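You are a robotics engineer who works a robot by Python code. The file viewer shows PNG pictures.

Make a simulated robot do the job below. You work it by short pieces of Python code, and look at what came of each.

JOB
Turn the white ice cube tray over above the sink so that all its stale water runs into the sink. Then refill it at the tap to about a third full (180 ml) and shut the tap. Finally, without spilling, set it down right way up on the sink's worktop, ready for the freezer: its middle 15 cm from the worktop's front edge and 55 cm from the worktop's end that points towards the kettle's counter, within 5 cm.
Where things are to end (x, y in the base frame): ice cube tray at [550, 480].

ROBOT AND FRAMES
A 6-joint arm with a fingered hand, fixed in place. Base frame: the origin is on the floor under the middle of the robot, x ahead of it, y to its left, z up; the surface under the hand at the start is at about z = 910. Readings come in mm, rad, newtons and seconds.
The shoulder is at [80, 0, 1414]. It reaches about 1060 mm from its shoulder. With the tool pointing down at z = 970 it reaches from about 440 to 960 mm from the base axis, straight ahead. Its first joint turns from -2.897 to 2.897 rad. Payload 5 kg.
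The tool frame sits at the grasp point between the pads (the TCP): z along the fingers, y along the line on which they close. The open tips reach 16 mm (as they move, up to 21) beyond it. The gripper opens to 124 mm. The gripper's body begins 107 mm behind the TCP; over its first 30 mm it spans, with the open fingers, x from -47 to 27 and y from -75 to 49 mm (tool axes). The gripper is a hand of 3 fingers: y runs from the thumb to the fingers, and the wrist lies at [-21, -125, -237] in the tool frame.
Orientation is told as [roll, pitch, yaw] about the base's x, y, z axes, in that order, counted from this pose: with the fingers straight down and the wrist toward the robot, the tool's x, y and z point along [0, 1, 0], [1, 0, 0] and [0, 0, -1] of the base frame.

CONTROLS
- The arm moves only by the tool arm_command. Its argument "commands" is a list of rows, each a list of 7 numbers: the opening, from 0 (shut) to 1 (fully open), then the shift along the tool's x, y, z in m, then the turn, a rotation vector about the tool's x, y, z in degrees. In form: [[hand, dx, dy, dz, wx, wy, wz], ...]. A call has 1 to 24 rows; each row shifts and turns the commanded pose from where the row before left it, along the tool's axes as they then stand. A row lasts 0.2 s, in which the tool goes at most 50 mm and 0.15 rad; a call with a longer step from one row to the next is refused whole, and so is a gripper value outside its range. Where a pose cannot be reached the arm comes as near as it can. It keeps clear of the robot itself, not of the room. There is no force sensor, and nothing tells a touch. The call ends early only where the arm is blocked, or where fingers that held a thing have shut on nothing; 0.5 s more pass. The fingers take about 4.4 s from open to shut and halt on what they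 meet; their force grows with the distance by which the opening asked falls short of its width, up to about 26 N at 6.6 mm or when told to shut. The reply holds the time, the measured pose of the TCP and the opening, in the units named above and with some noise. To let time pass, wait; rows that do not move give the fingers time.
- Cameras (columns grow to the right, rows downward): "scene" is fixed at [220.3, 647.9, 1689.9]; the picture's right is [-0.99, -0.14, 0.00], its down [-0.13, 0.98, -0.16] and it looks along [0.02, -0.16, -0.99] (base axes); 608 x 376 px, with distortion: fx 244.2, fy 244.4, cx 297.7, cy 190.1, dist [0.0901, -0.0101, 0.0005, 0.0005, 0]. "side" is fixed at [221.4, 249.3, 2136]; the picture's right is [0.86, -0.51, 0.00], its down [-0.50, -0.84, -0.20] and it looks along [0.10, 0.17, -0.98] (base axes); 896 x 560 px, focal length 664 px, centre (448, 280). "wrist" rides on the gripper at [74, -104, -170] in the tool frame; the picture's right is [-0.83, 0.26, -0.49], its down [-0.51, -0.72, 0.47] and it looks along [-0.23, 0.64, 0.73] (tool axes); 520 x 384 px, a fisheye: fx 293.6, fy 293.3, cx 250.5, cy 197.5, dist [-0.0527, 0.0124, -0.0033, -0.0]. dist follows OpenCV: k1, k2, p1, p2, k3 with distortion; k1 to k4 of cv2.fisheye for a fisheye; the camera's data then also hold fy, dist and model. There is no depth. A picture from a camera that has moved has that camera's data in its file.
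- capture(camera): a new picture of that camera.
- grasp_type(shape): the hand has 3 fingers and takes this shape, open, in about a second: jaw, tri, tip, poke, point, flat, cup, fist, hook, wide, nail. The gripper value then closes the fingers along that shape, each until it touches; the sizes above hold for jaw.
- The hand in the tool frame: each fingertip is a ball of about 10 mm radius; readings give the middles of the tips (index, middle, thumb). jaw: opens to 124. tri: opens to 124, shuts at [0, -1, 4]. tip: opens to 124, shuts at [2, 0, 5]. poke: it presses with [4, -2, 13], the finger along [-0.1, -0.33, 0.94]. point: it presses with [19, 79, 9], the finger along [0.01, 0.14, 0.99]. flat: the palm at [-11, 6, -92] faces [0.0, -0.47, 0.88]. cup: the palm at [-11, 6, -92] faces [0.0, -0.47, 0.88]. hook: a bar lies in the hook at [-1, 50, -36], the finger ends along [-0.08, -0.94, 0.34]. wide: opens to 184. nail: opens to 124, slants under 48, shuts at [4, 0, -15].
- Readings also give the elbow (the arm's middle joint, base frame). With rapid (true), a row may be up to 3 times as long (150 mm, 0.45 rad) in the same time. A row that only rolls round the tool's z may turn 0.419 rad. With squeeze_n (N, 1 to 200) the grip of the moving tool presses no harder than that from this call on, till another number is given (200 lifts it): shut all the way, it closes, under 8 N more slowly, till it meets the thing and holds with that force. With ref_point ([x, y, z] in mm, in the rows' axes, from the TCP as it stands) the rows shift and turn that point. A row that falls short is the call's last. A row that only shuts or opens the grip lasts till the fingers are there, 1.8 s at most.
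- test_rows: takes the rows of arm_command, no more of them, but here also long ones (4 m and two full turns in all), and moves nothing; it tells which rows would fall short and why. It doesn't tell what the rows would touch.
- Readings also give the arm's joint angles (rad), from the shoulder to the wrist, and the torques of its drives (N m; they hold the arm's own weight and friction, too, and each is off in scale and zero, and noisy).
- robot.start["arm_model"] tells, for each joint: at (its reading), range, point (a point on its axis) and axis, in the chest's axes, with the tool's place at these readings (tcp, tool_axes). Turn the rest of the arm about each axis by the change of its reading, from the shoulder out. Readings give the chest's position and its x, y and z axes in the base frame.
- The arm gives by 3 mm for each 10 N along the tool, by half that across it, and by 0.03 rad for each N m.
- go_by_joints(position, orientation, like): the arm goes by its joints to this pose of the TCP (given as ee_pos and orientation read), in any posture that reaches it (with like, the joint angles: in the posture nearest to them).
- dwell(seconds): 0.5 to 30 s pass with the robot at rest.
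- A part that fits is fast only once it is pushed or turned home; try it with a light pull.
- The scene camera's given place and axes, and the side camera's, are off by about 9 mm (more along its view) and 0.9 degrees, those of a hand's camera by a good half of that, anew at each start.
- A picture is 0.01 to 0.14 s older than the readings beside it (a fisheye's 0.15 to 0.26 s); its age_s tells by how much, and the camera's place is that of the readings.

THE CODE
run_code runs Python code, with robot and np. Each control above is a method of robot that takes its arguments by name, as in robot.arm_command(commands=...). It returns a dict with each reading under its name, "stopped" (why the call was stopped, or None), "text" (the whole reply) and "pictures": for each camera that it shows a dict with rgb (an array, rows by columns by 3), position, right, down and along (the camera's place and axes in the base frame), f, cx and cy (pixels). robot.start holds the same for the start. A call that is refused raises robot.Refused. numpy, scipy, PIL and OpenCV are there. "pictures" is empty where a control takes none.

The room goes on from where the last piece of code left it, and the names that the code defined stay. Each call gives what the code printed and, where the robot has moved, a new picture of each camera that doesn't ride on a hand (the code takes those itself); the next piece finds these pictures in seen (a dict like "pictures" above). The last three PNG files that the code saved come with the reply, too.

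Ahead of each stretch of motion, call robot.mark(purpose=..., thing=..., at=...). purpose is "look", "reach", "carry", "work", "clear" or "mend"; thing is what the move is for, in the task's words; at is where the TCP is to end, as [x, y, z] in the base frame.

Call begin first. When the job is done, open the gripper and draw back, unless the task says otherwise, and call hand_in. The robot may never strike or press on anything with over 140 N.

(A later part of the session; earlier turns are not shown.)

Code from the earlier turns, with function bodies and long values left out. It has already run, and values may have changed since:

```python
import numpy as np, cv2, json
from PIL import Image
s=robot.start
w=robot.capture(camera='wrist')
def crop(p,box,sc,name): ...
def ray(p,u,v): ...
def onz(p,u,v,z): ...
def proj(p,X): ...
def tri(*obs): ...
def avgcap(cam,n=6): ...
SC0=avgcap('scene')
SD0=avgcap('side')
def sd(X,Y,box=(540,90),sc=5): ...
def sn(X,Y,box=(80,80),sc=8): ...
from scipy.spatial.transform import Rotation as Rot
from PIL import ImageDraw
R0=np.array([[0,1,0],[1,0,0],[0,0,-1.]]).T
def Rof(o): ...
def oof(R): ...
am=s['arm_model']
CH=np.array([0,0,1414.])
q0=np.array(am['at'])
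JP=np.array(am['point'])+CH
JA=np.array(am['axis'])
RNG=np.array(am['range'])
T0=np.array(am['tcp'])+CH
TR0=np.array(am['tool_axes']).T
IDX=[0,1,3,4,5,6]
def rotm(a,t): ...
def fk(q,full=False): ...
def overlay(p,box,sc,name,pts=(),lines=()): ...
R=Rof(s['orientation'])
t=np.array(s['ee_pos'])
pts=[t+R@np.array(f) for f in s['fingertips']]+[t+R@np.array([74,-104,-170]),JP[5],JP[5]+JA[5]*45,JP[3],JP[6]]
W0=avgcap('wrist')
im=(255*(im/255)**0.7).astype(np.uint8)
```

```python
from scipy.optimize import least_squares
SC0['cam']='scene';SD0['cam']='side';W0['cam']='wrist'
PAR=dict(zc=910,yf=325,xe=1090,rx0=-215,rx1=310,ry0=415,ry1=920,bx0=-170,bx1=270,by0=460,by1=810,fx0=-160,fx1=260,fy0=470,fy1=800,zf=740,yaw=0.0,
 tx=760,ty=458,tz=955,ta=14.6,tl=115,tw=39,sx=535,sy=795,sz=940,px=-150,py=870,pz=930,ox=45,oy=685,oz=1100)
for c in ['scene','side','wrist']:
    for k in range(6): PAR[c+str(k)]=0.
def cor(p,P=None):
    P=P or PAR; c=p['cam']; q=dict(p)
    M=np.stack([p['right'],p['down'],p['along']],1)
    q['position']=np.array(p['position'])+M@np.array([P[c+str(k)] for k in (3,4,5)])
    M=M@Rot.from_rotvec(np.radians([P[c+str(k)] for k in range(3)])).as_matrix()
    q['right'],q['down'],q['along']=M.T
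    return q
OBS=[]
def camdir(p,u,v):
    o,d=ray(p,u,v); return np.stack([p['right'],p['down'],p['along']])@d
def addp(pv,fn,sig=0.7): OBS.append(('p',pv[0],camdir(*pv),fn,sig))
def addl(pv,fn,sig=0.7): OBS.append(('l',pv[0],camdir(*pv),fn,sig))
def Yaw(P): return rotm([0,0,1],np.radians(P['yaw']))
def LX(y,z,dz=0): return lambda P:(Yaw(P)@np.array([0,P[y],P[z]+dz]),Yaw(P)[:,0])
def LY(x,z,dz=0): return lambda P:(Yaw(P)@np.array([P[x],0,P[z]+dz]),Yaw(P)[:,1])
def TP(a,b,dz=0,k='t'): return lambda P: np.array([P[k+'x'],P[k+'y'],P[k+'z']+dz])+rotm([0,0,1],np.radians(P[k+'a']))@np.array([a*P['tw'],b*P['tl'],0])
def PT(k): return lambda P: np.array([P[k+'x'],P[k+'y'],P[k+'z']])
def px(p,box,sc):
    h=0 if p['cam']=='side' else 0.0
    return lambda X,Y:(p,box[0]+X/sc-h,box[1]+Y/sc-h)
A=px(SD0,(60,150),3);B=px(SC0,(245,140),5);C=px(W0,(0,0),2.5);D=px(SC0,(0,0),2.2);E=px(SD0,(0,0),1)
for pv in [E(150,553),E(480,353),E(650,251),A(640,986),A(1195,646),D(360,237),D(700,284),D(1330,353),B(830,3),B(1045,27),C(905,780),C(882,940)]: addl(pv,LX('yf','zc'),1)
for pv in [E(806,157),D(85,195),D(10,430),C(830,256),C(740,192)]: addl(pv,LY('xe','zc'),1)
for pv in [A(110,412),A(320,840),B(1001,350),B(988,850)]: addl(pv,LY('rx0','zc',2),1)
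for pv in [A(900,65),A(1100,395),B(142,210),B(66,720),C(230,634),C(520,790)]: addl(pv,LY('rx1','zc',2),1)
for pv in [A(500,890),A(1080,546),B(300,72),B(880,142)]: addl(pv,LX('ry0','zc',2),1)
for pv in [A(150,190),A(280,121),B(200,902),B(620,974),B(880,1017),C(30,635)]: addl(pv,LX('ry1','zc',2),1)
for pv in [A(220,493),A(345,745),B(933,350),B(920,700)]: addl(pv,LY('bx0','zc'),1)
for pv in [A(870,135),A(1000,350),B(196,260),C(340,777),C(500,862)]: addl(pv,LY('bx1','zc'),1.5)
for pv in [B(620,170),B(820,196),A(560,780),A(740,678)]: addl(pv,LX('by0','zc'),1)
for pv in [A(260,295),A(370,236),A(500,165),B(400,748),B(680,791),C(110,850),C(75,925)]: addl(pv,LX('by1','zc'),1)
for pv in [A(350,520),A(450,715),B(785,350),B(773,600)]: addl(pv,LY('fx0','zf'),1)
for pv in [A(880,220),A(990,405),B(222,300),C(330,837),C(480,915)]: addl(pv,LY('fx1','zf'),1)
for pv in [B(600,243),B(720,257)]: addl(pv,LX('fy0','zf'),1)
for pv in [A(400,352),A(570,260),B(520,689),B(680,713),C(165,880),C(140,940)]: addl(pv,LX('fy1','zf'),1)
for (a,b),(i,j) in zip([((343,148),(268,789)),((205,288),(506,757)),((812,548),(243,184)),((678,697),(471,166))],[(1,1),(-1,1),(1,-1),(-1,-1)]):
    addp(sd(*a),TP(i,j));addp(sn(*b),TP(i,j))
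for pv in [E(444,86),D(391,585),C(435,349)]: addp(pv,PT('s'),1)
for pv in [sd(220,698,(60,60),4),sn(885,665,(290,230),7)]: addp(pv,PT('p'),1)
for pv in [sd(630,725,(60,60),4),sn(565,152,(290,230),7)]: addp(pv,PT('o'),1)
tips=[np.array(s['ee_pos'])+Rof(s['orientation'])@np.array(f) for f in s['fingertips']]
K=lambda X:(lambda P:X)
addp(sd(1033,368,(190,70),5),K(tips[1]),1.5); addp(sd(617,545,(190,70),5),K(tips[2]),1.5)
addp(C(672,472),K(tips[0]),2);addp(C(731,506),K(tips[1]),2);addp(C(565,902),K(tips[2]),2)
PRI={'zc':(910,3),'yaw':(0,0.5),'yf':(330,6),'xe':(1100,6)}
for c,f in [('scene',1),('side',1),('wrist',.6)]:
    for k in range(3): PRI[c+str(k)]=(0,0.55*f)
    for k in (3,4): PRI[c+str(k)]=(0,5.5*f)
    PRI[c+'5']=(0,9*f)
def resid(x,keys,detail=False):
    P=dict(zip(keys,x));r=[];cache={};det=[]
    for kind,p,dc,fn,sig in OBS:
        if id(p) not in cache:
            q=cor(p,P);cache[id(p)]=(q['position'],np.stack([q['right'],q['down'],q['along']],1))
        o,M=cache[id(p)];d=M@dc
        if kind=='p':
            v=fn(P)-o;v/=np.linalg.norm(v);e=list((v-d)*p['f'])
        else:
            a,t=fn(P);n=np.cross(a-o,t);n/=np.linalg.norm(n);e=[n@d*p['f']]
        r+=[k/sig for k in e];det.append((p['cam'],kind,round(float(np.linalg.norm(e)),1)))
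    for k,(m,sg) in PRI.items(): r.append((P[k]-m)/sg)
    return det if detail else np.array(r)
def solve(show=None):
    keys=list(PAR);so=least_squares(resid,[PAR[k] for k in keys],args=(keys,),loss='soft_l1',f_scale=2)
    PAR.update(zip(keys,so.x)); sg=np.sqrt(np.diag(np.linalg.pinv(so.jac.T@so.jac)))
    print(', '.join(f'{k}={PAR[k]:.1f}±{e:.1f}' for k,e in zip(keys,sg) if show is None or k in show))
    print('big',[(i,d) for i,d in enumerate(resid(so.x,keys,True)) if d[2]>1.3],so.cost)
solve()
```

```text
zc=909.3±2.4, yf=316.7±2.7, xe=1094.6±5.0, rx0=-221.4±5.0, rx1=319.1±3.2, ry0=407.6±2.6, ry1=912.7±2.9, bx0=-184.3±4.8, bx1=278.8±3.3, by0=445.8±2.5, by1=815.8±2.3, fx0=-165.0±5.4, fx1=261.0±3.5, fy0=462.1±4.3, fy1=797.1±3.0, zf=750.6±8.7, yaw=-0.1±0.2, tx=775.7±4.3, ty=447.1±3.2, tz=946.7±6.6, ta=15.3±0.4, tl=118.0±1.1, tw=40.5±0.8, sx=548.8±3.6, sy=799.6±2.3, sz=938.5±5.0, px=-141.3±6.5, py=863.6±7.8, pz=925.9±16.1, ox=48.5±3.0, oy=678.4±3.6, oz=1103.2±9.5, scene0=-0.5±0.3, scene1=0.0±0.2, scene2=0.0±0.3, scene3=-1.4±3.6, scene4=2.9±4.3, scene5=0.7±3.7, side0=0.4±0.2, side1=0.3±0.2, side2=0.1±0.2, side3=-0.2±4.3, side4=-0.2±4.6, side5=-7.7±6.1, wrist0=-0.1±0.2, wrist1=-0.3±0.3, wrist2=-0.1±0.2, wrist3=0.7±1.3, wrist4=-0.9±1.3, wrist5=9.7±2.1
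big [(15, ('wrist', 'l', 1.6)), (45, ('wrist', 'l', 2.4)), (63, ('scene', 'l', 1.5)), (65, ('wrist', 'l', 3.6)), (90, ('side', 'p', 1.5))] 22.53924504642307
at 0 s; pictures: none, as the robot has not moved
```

```python
def ik(pos,R,qs):
    q=np.array(qs,float).copy()
    for it in range(100):
        t,Rc,pts,axs=fk(q,True)
        e=np.r_[(np.array(pos)-t)/300,Rot.from_matrix(R@Rc.T).as_rotvec()]
        if np.linalg.norm(e)<1e-5: break
        J=np.array([np.r_[np.cross(axs[i],t-pts[i])/300,axs[i]] for i in IDX]).T
        dq=np.linalg.solve(J.T@J+1e-4*np.eye(6),J.T@e); m=np.abs(dq).max()
        if m>0.3: dq*=0.3/m
        q[IDX]+=dq
    return q,np.linalg.norm(e)
def margin(q): return min(min(q[i]-RNG[i,0],RNG[i,1]-q[i]) for i in IDX)
def Rz(d): return rotm([0,0,1],np.radians(d))
def Rx(d): return rotm([1,0,0],np.radians(d))
def Ry(d): return rotm([0,1,0],np.radians(d))
ST=dict(p=np.array([307.0,678.1,1137.3]),R=R0.copy(),g=1.0,r=s)
LOG=[]
def rows_of(poses,p=None,R=None):
    p=ST['p'] if p is None else p; R=ST['R'] if R is None else R; rows=[]
    for P_,R_,g in poses:
        rows.append([float(g)]+[float(v) for v in R.T@(np.array(P_)-p)/1000]+[float(v) for v in np.degrees(Rot.from_matrix(R.T@R_).as_rotvec())])
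        p,R=np.array(P_,float),R_
    return rows
def show(r):
    print({k:r[k] for k in ['time','stopped','ee_pos','orientation','width','fingertips','joint angles','joint torques','elbow'] if k in r})
def run(poses,**kw):
    r=robot.arm_command(commands=rows_of(poses),**kw)
    ST.update(p=np.array(poses[-1][0],float),R=poses[-1][1],g=poses[-1][2],r=r); LOG.append(r)
    show(r)
    print('err',(np.array(r['ee_pos'])-ST['p']).round(1),np.degrees(Rot.from_matrix(Rof(r['orientation'])@ST['R'].T).as_rotvec()).round(2))
    if r['stopped']: print(r['text'])
    return r
def ease(n,ramp=0.35):
    t=(np.arange(1000)+.5)/1000; v=np.minimum(1,np.minimum(t,1-t)/ramp); v=np.sin(v*np.pi/2)
    c=np.r_[0,np.cumsum(v)];c/=c[-1]
    return np.interp(np.arange(1,n+1)/n,np.linspace(0,1,1001),c)
from scipy.ndimage import gaussian_filter1d
def path(wps,n,blend=25,start=None,ramp=0.35,wr=330):
    """wps: (pos,R,g) ; corners are rounded, speed is eased"""
    W=[start or (ST['p'],ST['R'],ST['g'])]+list(wps)
    P=[];Q=[];G=[]
    for (a,Ra,ga),(b,Rb,gb) in zip(W[:-1],W[1:]):
        a=np.array(a,float);b=np.array(b,float);rv=Rot.from_matrix(Rb@Ra.T).as_rotvec()
        m=max(1,int(np.hypot(np.linalg.norm(b-a),wr*np.linalg.norm(rv))))
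        u=np.arange(m)/m
        P+=list(a+np.outer(u,b-a));G+=list(ga+u*(gb-ga));Q+=list((Rot.from_rotvec(np.outer(u,rv))*Rot.from_matrix(Ra)).as_quat())
    P.append(np.array(W[-1][0],float));G.append(W[-1][2]);Q.append(Rot.from_matrix(W[-1][1]).as_quat())
    for i in range(1,len(Q)):
        if Q[i]@Q[i-1]<0: Q[i]=-Q[i]
    Z=np.c_[np.array(P),np.array(Q)*2*wr,np.array(G)]
    if blend:
        k=int(4*blend)+1;Z=np.vstack([np.repeat(Z[:1],k,0),Z,np.repeat(Z[-1:],k,0)]);Z=gaussian_filter1d(Z,blend,axis=0,mode='nearest')
    L=np.r_[0,np.cumsum(np.linalg.norm(np.diff(Z[:,:7],axis=0),axis=1)+1e-9)];L/=L[-1]
    out=[]
    for u in ease(n,ramp):
        z=np.array([np.interp(u,L,Z[:,j]) for j in range(8)])
        out.append((z[:3],Rot.from_quat(z[3:7]).as_matrix(),float(np.clip(round(z[7],4),0,1))))
    return out
def check(poses,q=None,every=3,p=None,R=None):
    q=np.array(ST['r']['joint angles']) if q is None else q
    rr=np.array(rows_of(poses,p,R))
    print('max step mm %.1f deg %.1f'%(np.linalg.norm(rr[:,1:4],axis=1).max()*1000,np.linalg.norm(rr[:,4:],axis=1).max()))
    for i,(P_,R_,g) in enumerate(poses):
        qn,e=ik(P_,R_,q);_,_,pts,axs=fk(qn,True)
        if i%every==0 or i==len(poses)-1 or margin(qn)<0.02 or e>1e-3:
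            print(i,np.round(P_),'q',qn[IDX].round(2),'m %.2f e %.0e dq %.2f'%(margin(qn),e,np.abs(qn-q).max()),'elb',pts[3].round(),'fa',pts[4].round(),'wr',pts[5].round())
        q=qn
    return q
# outer outline of the tray in the side picture
g=cv2.cvtColor(SD0['rgb'],cv2.COLOR_RGB2GRAY)[100:245,560:720]; g=cv2.resize(g,None,fx=4,fy=4,interpolation=cv2.INTER_CUBIC)
cs,_=cv2.findContours((g>135).astype(np.uint8),cv2.RETR_EXTERNAL,cv2.CHAIN_APPROX_NONE);c=max(cs,key=cv2.contourArea)[:,0]
q_=cor(SD0);XY=np.array([onz(q_,560+(u+.5)/4,100+(v+.5)/4,PAR['tz'])[:2] for u,v in c],np.float32);print(cv2.minAreaRect(XY))
Rg=Rz(15.3)@R0
pl=path([([740,465,1060],Rg,1),([776,447,1020],Rg,1)],16,blend=30)
check(pl); print(robot.test_rows(commands=rows_of(pl))['text'])
```

```text
((774.8319091796875, 447.10247802734375), (106.01168823242188, 268.7809753417969), 15.434584617614746)
max step mm 45.4 deg 1.4
0 [ 313.  675. 1136.] q [-1.41  0.88  1.34 -0.71 -1.99  1.03] m 0.02 e 5e-08 dq 0.01 elb [ 136.  341. 1182.] fa [ 156.  457. 1222.] wr [ 188.  654. 1374.]
3 [ 388.  638. 1123.] q [-1.28  0.81  1.45 -0.65 -1.93  0.89] m 0.08 e 4e-09 dq 0.06 elb [ 175.  314. 1157.] fa [ 209.  425. 1201.] wr [ 265.  611. 1360.]
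6 [ 507.  580. 1102.] q [-1.06  0.75  1.5  -0.52 -1.8   0.7 ] m 0.21 e 6e-09 dq 0.08 elb [ 233.  272. 1138.] fa [ 290.  374. 1182.] wr [ 385.  543. 1339.]
9 [ 627.  521. 1080.] q [-0.84  0.76  1.41 -0.37 -1.63  0.51] m 0.38 e 7e-09 dq 0.07 elb [ 291.  234. 1141.] fa [ 371.  322. 1175.] wr [ 509.  475. 1318.]
12 [ 737.  466. 1053.] q [-0.65  0.83  1.19 -0.23 -1.42  0.35] m 0.59 e 1e-08 dq 0.09 elb [ 346.  202. 1165.] fa [ 444.  277. 1181.] wr [ 622.  413. 1291.]
15 [ 776.  447. 1020.] q [-0.6   0.86  1.04 -0.2  -1.29  0.32] m 0.72 e 2e-07 dq 0.02 elb [ 363.  191. 1175.] fa [ 465.  261. 1176.] wr [ 661.  393. 1258.]
every row is in reach
fingertips at the last pose, as now bent (base frame): [[842.0, 474.0, 1016.0], [850.0, 451.0, 1015.0], [707.0, 428.0, 1018.0]]
at 0 s; pictures: scene, side
```

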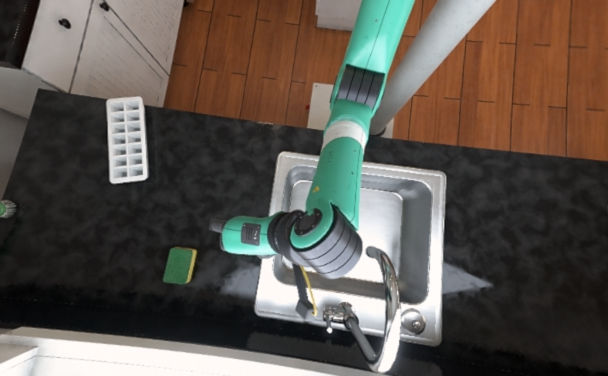

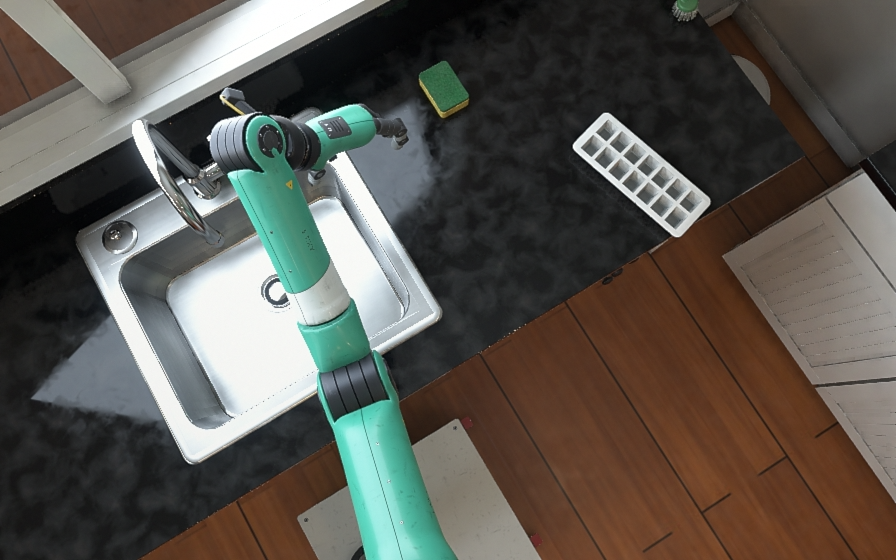

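```python
robot.mark(purpose='reach',thing='white ice cube tray',at=[776,447,932])
r=run(pl)
def cap(c,n=6):
    p=avgcap(c,n);p['cam']=c;return p
W1=cap('wrist');SD1=cap('side');SC1=cap('scene')
crop(W1,(0,0,520,384),2.5,'a.png')
crop(SD1,(120,100,280,260),7,'b.png')
crop(SC1,(305,285,385,355),13,'c.png')
```

```text
{'time': 3.6, 'stopped': None, 'ee_pos': [775.4, 446.6, 1019.9], 'orientation': [0.002, 0.0, 0.261], 'width': 123.7, 'fingertips': [[8.8, 71.3, 4.3], [-16.4, 71.6, 4.9], [0.2, -72.1, 2.2]], 'joint angles': [-0.595, 0.86, 0.0, 1.047, -0.204, -1.292, 0.326], 'joint torques': [-1.6, 30.19, -0.72, 15.75, -0.36, 1.4, 0.12], 'elbow': [361.9, 189.6, 1173.3]}
err [-0.6 -0.4 -0.1] [ 0.11  0.03 -0.35]
at 4 s; pictures: scene, side, a.png, b.png, c.png
```

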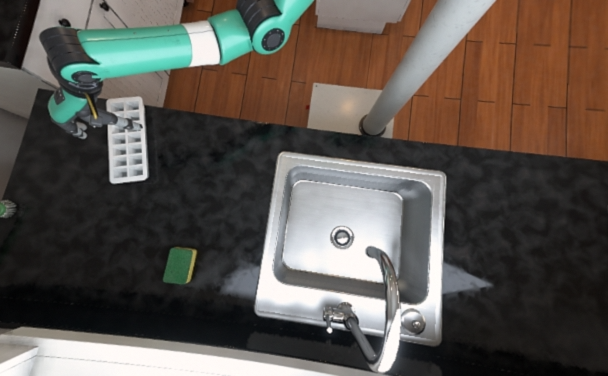

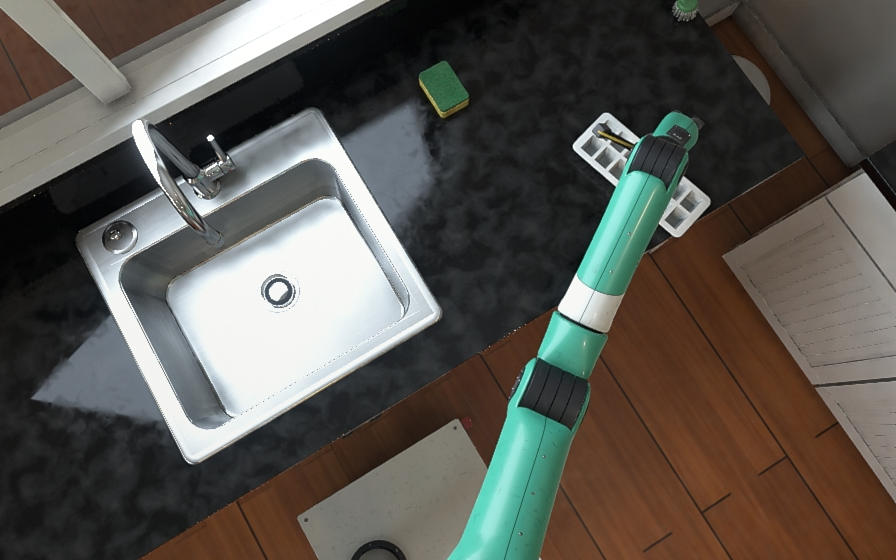

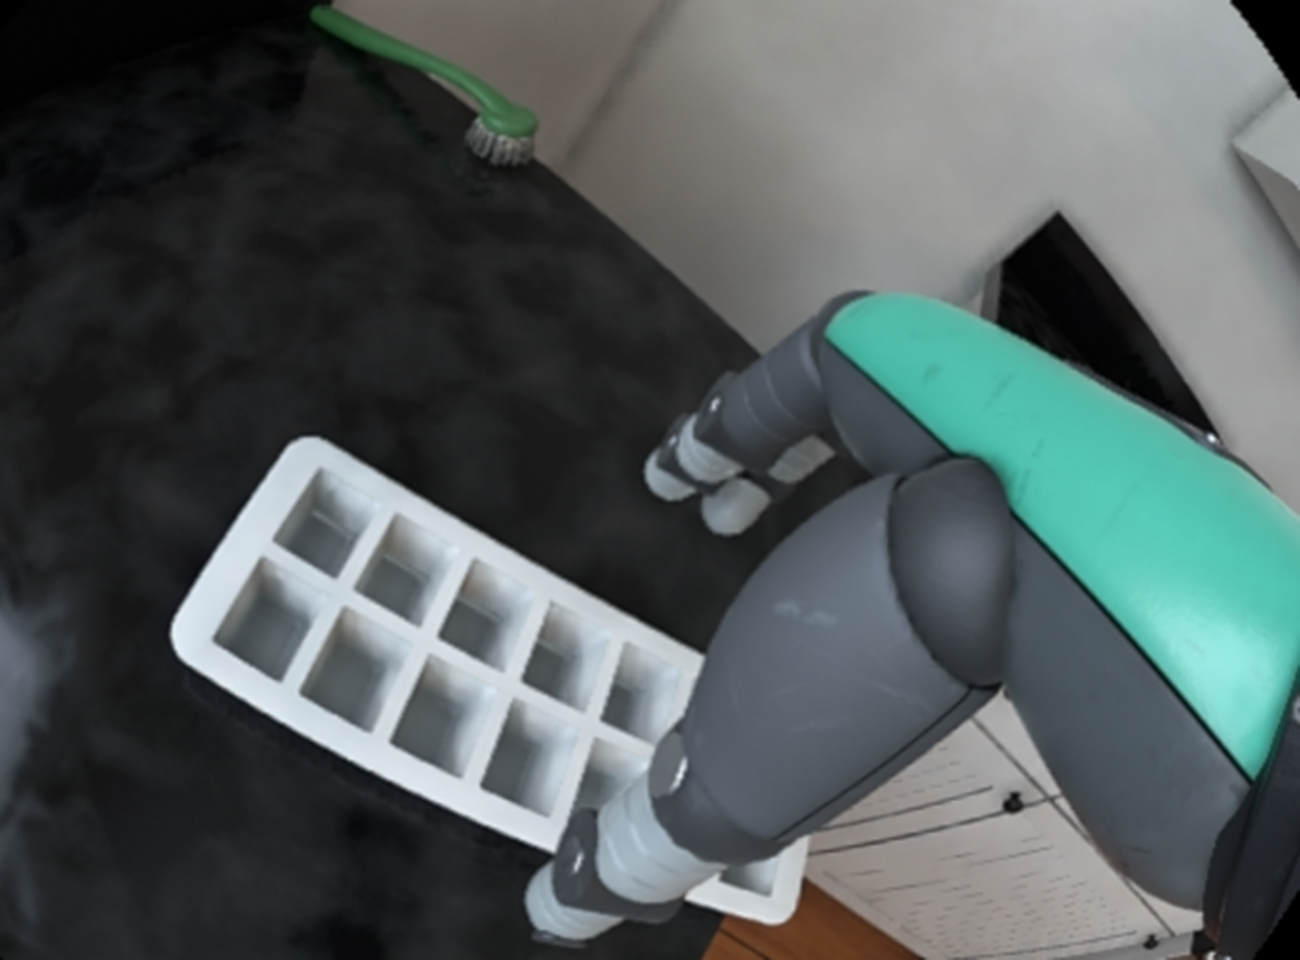

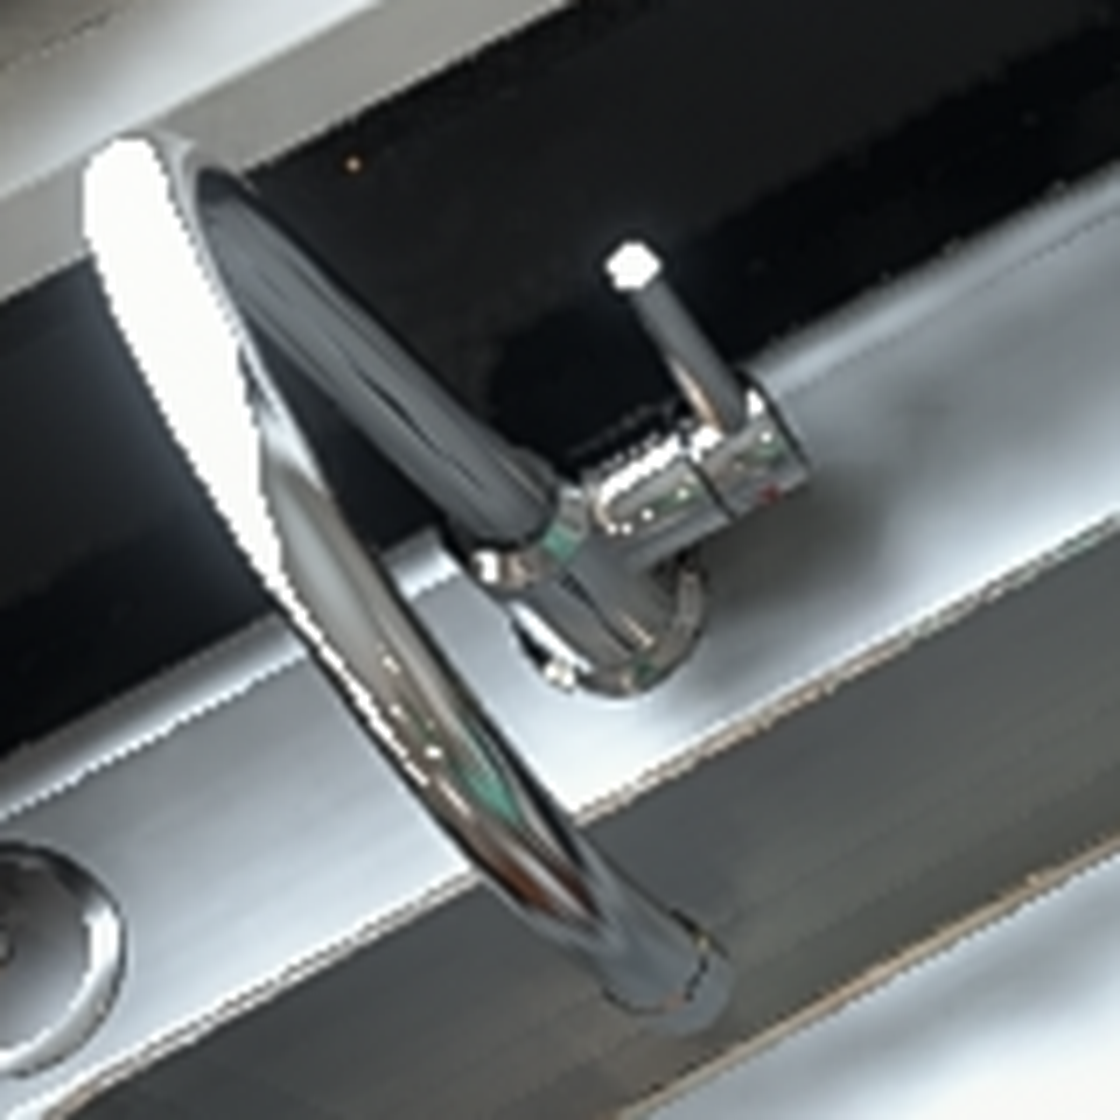

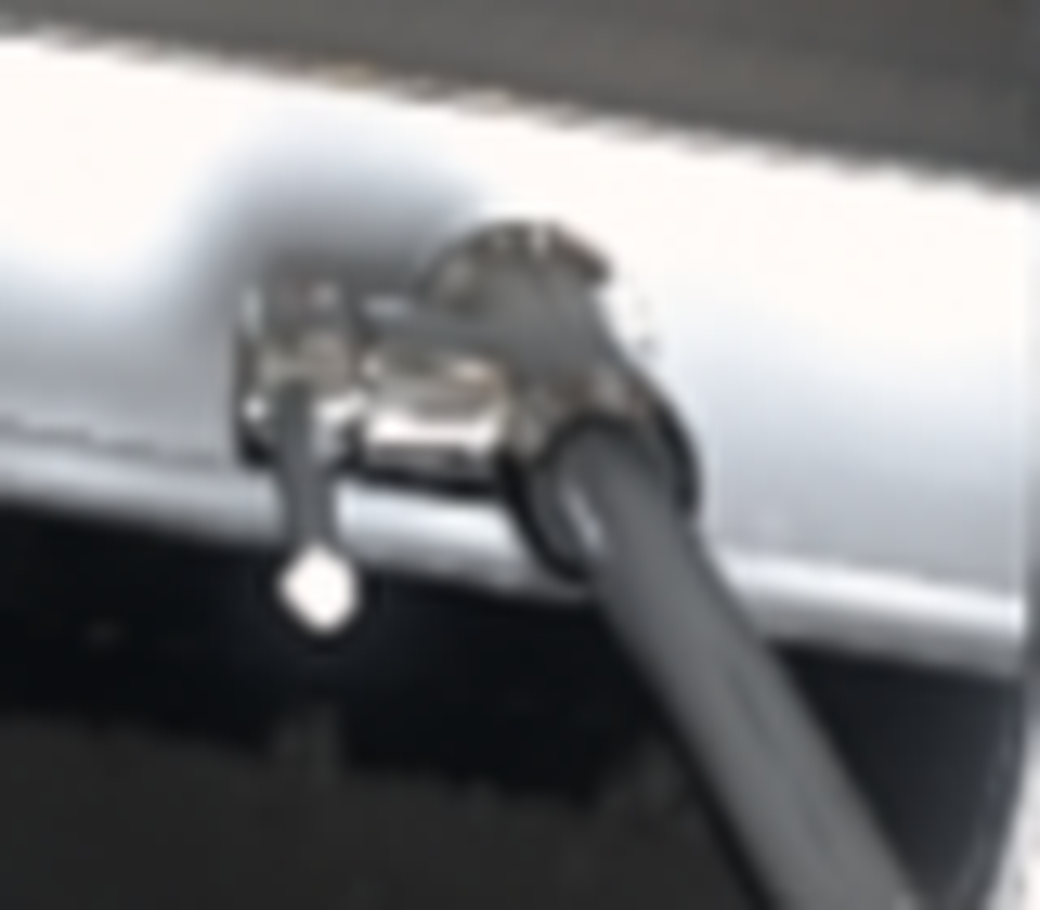

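```python
W1=cap('wrist',16)
def enh(p,box,sc,name,lo=60,hi=200):
    im=np.clip((np.asarray(p['rgb'],float)-lo)/(hi-lo)*255,0,255).astype(np.uint8); crop({'rgb':im},box,sc,name)
enh(W1,(60,165,220,325),7,'a.png',50,190)
enh(W0,(280,115,360,205),10,'b.png',20,220)
crop(SD1,(255,268,305,318),12,'c1.png');crop(SC1,(322,217,362,257),15,'c2.png')
im=Image.new('RGB',(1200,600));im.paste(Image.open('c1.png'),(0,0));im.paste(Image.open('c2.png'),(600,0));im.save('c.png')
import os;os.remove('c1.png');os.remove('c2.png')
```

```text
at 4 s; pictures: a.png, b.png, c.png
```

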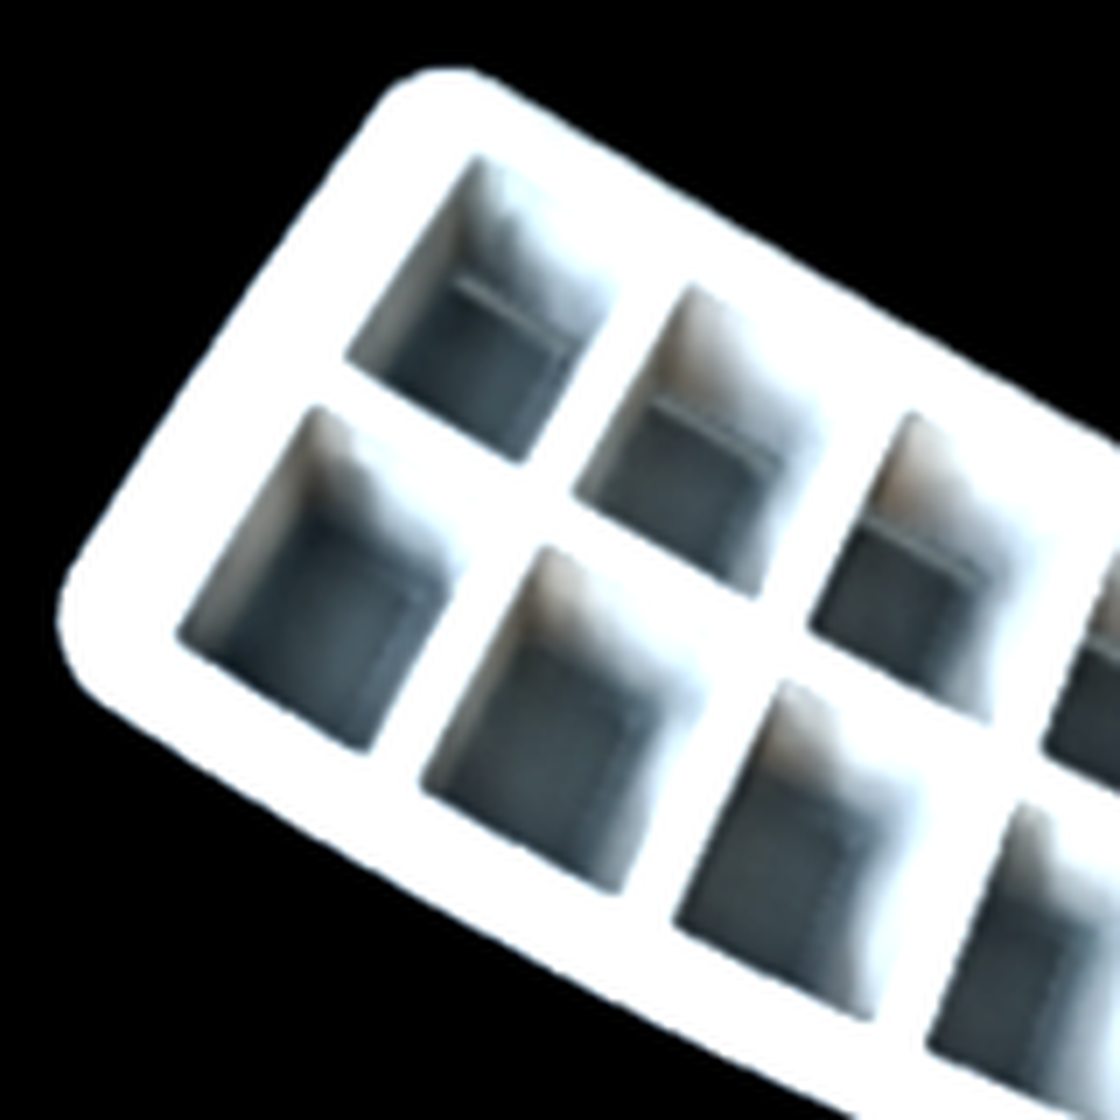

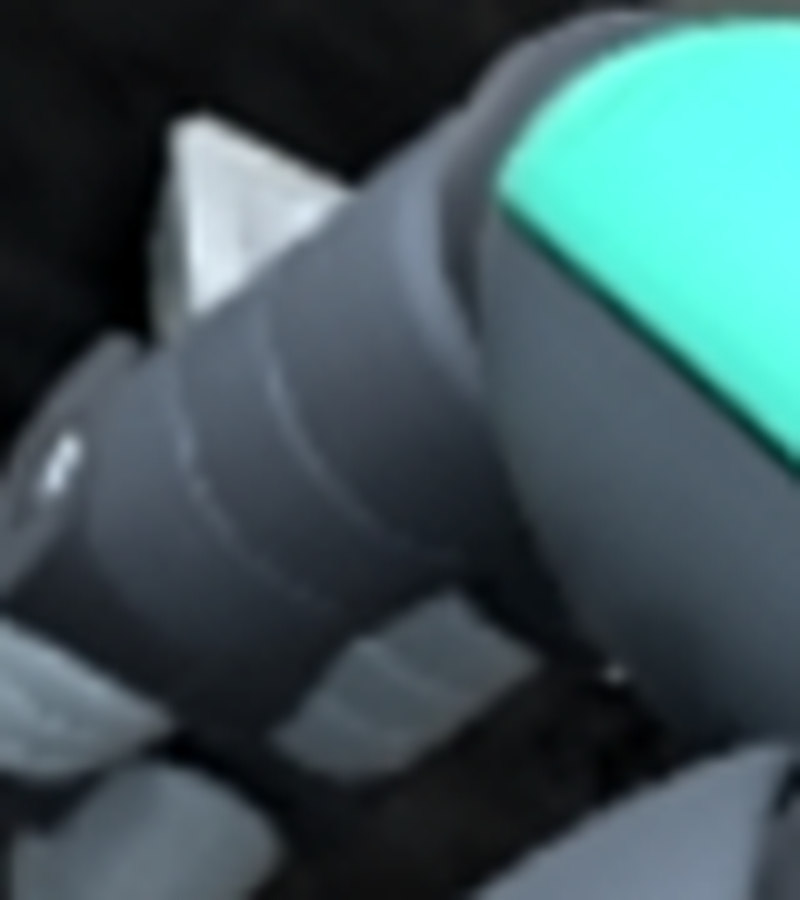

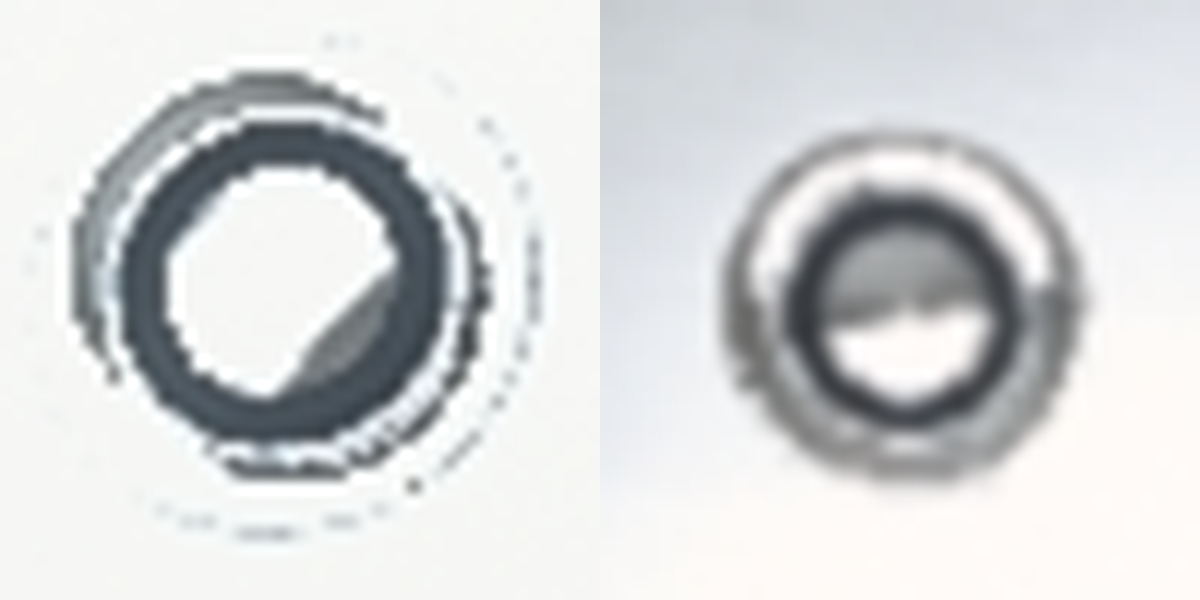

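```python
F=px(W1,(60,165),7);G=px(W1,(0,0),2.5)
PAR.update(dv=3.0,dx=48,dy=630,dz=750,lx=112,ly=868,lz=1045,hx=112,hy=866,hz=965)
def CELL(col,i,a,b,k='t',dz=0):
    # col +-1, i 0..6 from the +L end, a: 1 outer/0 inner edge, b: 1 toward +L / 0 toward -L
    def f(P):
        pitch=(2*P['tl']+2*P['dv'])/7
        wv=col*(P['tw'] if a else P['dv']); l=P['tl']-i*pitch-(0 if b else pitch-2*P['dv'])
        return np.array([P[k+'x'],P[k+'y'],P[k+'z']+dz])+Rz(P[k+'a'])@np.array([wv,l,0])
    return f
for pv,c in [(F(477,151),(1,0,1,1)),(F(342,356),(1,0,0,1)),(F(521,468),(1,0,0,0)),(F(316,401),(-1,0,0,1)),(F(173,636),(-1,0,1,1)),(F(366,757),(-1,0,1,0)),
 (F(693,281),(1,1,1,1)),(F(571,495),(1,1,0,1)),(F(756,603),(1,1,0,0)),(F(547,541),(-1,1,0,1)),(F(417,787),(-1,1,1,1)),(F(619,900),(-1,1,1,0)),
 (F(913,408),(1,2,1,1)),(F(806,628),(1,2,0,1)),(F(670,925),(-1,2,1,1)),(F(873,1026),(-1,2,1,0)),(F(1040,751),(1,3,0,1)),(F(924,1049),(-1,3,1,1)),
 (G(600,719),(1,4,0,1)),(G(552,818),(-1,3,1,0)),(G(772,897),(-1,6,1,0))]: addp(pv,CELL(*c),1)
for pv in [G(560,175),G(750,343)]: addl(pv,LY('xe','zc'),1.5)
addl(G(712,940),LX('yf','zc'),1)
addp((SD1,255+283/12,268+282/12),PT('d'));addp((SC1,322+303/15,217+312/15),PT('d'))
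addp((SD1,120+632/7,100+265/7),PT('l'));addp((SC1,305+319/13,285+588/13),PT('l'))
addp((SD1,120+742/7,100+442/7),PT('h'),1);addp((SC1,305+298/13,285+378/13),PT('h'),1)
solve()
def trayline(P,k='t',w=52.5,l=134,dz=0):
    return [np.array([P[k+'x'],P[k+'y'],P[k+'z']+dz])+Rz(P[k+'a'])@np.array([a*w,b*l,0]) for a,b in [(1,1),(1,-1),(-1,-1),(-1,1),(1,1)]]
def toT(X,k='t'): return Rz(PAR[k+'a']).T@(X-np.array([PAR[k+'x'],PAR[k+'y'],PAR[k+'z']]))
q_=cor(W1)
print('outer',[toT(onz(q_,*pv[1:],PAR['tz'])).round(1) for pv in [G(500,543),G(680,643),G(230,538),G(300,727),G(500,826),G(801,880)]])
for nm,pv in [('line',F(455,280)),('line',F(565,352)),('line',F(652,398)),('line',F(780,470)),('floorcorner',F(425,592)),('floor',F(632,725))]:
    print(nm,[toT(onz(q_,*pv[1:],PAR['tz']-d)).round(1) for d in (20,25,30,35)])
```

```text
zc=907.7±2.3, yf=313.6±2.2, xe=1103.4±3.1, rx0=-223.7±3.5, rx1=320.7±2.1, ry0=404.9±2.2, ry1=913.9±2.5, bx0=-186.3±3.3, bx1=280.1±2.4, by0=443.6±2.2, by1=816.4±2.0, fx0=-167.3±4.1, fx1=262.4±2.5, fy0=459.6±4.1, fy1=797.8±2.8, zf=745.7±8.5, yaw=0.0±0.2, tx=782.9±1.6, ty=445.9±1.0, tz=941.6±2.6, ta=15.5±0.3, tl=119.2±0.8, tw=40.9±0.4, sx=551.5±3.0, sy=801.1±2.1, sz=935.7±4.6, px=-144.0±6.3, py=863.6±7.6, pz=925.7±15.9, ox=46.9±3.0, oy=678.0±3.6, oz=1103.7±9.5, scene0=-0.4±0.3, scene1=-0.0±0.2, scene2=-0.1±0.2, scene3=-0.5±3.2, scene4=2.5±4.2, scene5=-3.3±2.7, side0=0.3±0.2, side1=0.3±0.2, side2=0.0±0.1, side3=-0.2±4.2, side4=-0.2±4.5, side5=-17.2±3.4, wrist0=-0.1±0.2, wrist1=-0.3±0.2, wrist2=-0.1±0.2, wrist3=0.5±1.2, wrist4=-1.2±1.2, wrist5=8.0±1.9, dv=3.6±0.2, dx=49.2±3.0, dy=659.9±3.5, dz=738.7±12.3, lx=114.3±2.6, ly=871.3±6.7, lz=1057.1±12.8, hx=106.8±3.3, hy=867.0±8.5, hz=957.4±18.1
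big [(15, ('wrist', 'l', 1.4)), (45, ('wrist', 'l', 2.7)), (63, ('scene', 'l', 1.6)), (65, ('wrist', 'l', 3.9)), (90, ('side', 'p', 1.6))] 27.69932696348804
outer [array([52.5, 42.6,  0. ]), array([ 52.2, -44.8,   0. ]), array([ -4.8, 133. ,   0. ]), array([-51.2,  78.7,   0. ]), array([-51.2,   2.6,   0. ]), array([ -29.3, -133.4,    0. ])]
line [array([ 32.1, 114.8, -20. ]), array([ 34.7, 115.5, -25. ]), array([ 37.2, 116.2, -30. ]), array([ 39.8, 117. , -35. ])]
line [array([ 31.4,  95.5, -20. ]), array([ 33.9,  95.8, -25. ]), array([ 36.5,  96.2, -30. ]), array([ 39. ,  96.5, -35. ])]
line [array([ 32.2,  81.2, -20. ]), array([ 34.7,  81.3, -25. ]), array([ 37.3,  81.3, -30. ]), array([ 39.8,  81.4, -35. ])]
line [array([ 32.5,  59.9, -20. ]), array([ 35. ,  59.6, -25. ]), array([ 37.6,  59.3, -30. ]), array([ 40.1,  59. , -35. ])]
floorcorner [array([-11.2,  95.8, -20. ]), array([ -9.5,  96.2, -25. ]), array([ -7.8,  96.5, -30. ]), array([ -6. ,  96.9, -35. ])]
floor [array([-13. ,  62.7, -20. ]), array([-11.3,  62.4, -25. ]), array([ -9.6,  62.1, -30. ]), array([ -7.9,  61.9, -35. ])]
at 4 s; pictures: none, as the robot has not moved
```

```python
Rg=Rz(15.6)@R0
robot.mark(purpose='reach',thing='white ice cube tray',at=[783,446,932])
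pl=path([([783,446,975],Rg,1),([783,446,932],Rg,1)],7,blend=10)
pl+=[(pl[-1][0],Rg,0.0),(pl[-1][0],Rg,0.0)]
r=run(pl,squeeze_n=22)
W2=cap('wrist',16)
crop(W2,(0,0,520,384),2.5,'a.png')
```

```text
{'time': 7.4, 'stopped': None, 'ee_pos': [785.0, 443.7, 932.2], 'orientation': [0.001, -0.002, 0.272], 'width': 96.1, 'fingertips': [[7.8, 57.8, 5.3], [-16.2, 56.0, 5.1], [-0.2, -57.1, 3.9]], 'joint angles': [-0.586, 0.843, 0.0, 0.841, -0.211, -1.068, 0.358], 'joint torques': [-0.69, 30.79, -0.45, 15.92, -0.33, 1.38, 0.09], 'elbow': [362.5, 185.7, 1167.7]}
err [ 2.  -2.3  0.2] [ 0.09 -0.09 -0.02]
at 7 s; pictures: scene, side, a.png
```

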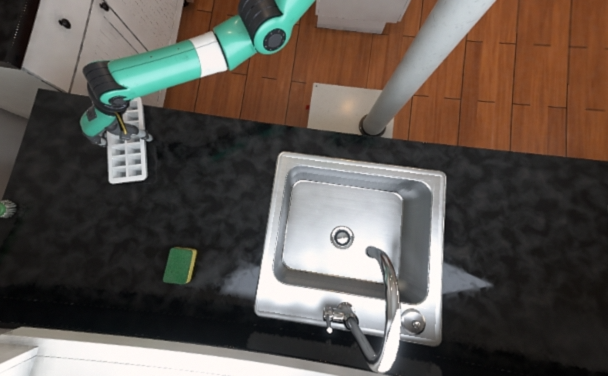

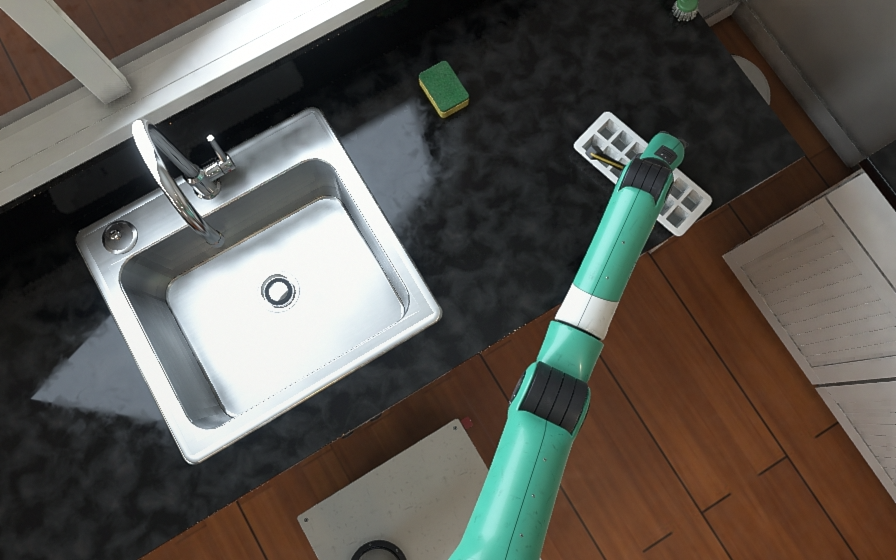

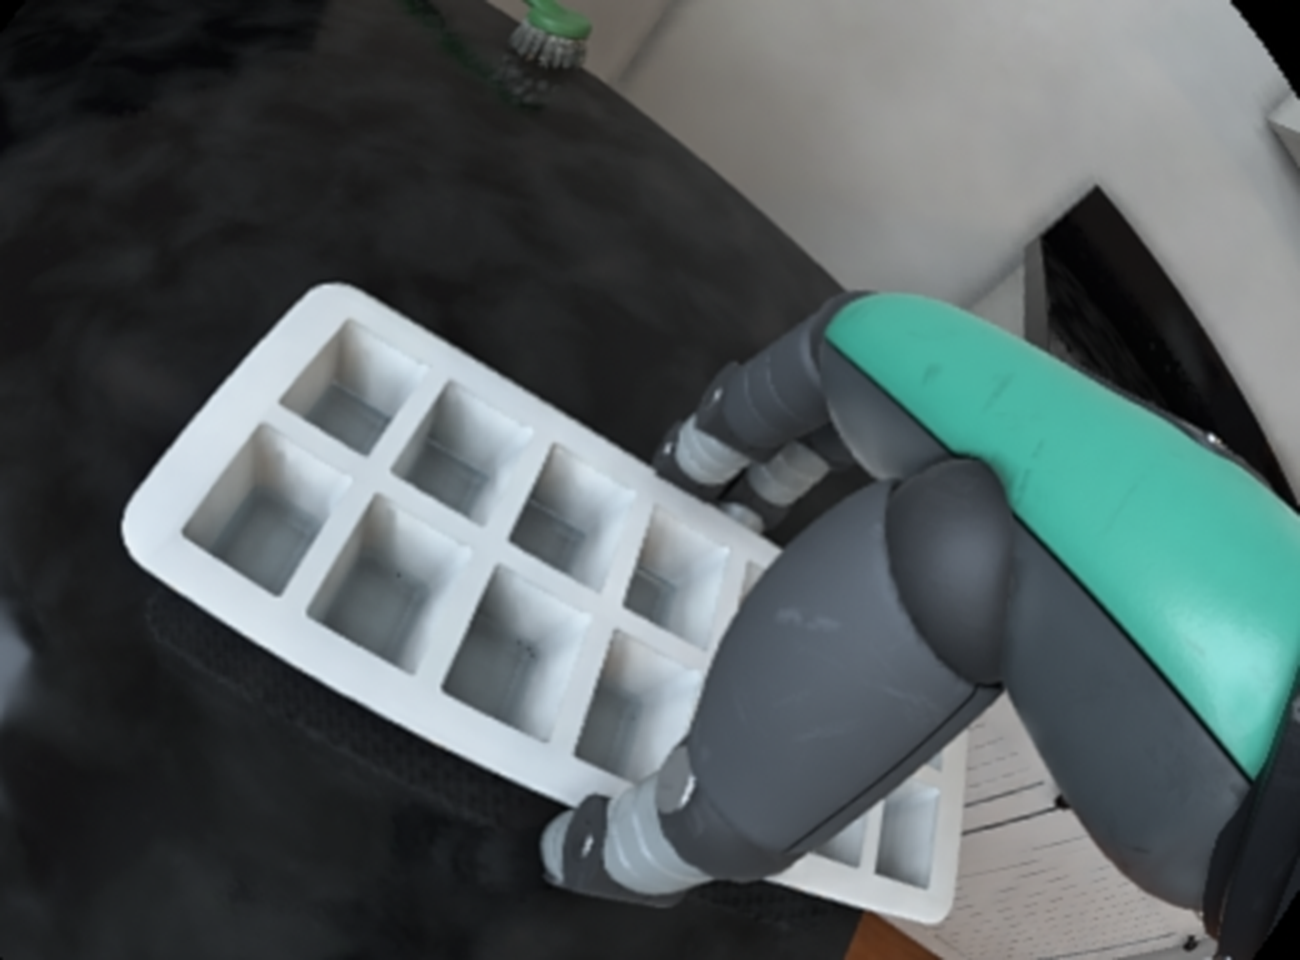

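```python
H=px(W2,(0,0),2.5)
PAR.update(ux=785,uy=446,uz=942,ua=15.5)
for pv,c in [(H(349,319),(1,0,1,1)),(H(279,400),(1,0,0,1)),(H(367,459),(1,0,0,0)),(H(432,367),(1,0,1,0)),(H(262,422),(-1,0,0,1)),(H(181,529),(-1,0,1,1)),(H(279,598),(-1,0,1,0)),
 (H(451,379),(1,1,1,1)),(H(389,471),(1,1,0,1)),(H(485,527),(1,1,0,0)),(H(377,492),(-1,1,0,1)),(H(305,611),(-1,1,1,1)),(H(414,675),(-1,1,1,0)),
 (H(555,442),(1,2,1,1)),(H(508,539),(1,2,0,1)),(H(497,562),(-1,2,0,1)),(H(440,689),(-1,2,1,1)),(H(548,745),(-1,2,1,0)),(H(621,605),(1,3,0,1)),(H(573,758),(-1,3,1,1)),(H(614,629),(-1,3,0,1)),
 (H(927,890),(-1,6,1,0)),(H(873,873),(-1,6,1,1))]: addp(pv,CELL(*c,k='u'),1)
solve()
enh(W2,(60,115,260,305),6,'a.png',50,200)
```

```text
zc=907.9±2.2, yf=313.5±2.1, xe=1103.3±3.1, rx0=-223.4±3.5, rx1=320.7±2.1, ry0=404.8±2.2, ry1=913.6±2.4, bx0=-186.1±3.3, bx1=280.2±2.4, by0=443.5±2.2, by1=816.2±1.9, fx0=-167.0±4.0, fx1=262.6±2.5, fy0=459.5±4.1, fy1=797.5±2.6, zf=746.2±8.4, yaw=0.1±0.1, tx=782.8±1.6, ty=445.8±1.0, tz=941.7±2.6, ta=15.5±0.3, tl=119.2±0.8, tw=40.8±0.4, sx=551.5±3.0, sy=801.0±2.1, sz=935.8±4.6, px=-143.8±6.3, py=863.3±7.5, pz=926.0±15.9, ox=47.0±2.9, oy=677.9±3.5, oz=1103.8±9.4, scene0=-0.4±0.3, scene1=-0.0±0.2, scene2=-0.1±0.1, scene3=-0.5±3.2, scene4=2.4±4.2, scene5=-3.2±2.7, side0=0.3±0.2, side1=0.4±0.2, side2=0.0±0.1, side3=-0.3±4.2, side4=-0.2±4.5, side5=-17.1±3.4, wrist0=-0.1±0.2, wrist1=-0.3±0.2, wrist2=-0.1±0.2, wrist3=0.3±1.1, wrist4=-1.2±1.2, wrist5=8.0±1.9, dv=3.5±0.1, dx=49.3±3.0, dy=659.7±3.5, dz=739.0±12.3, lx=114.4±2.6, ly=871.1±6.7, lz=1057.3±12.8, hx=106.9±3.2, hy=866.8±8.4, hz=957.6±18.0, ux=784.4±1.5, uy=447.6±1.0, uz=942.1±2.1, ua=15.7±0.3
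big [(15, ('wrist', 'l', 1.4)), (45, ('wrist', 'l', 2.7)), (63, ('scene', 'l', 1.5)), (65, ('wrist', 'l', 3.9)), (90, ('side', 'p', 1.6))] 32.560677064390056
at 7 s; pictures: a.png
```

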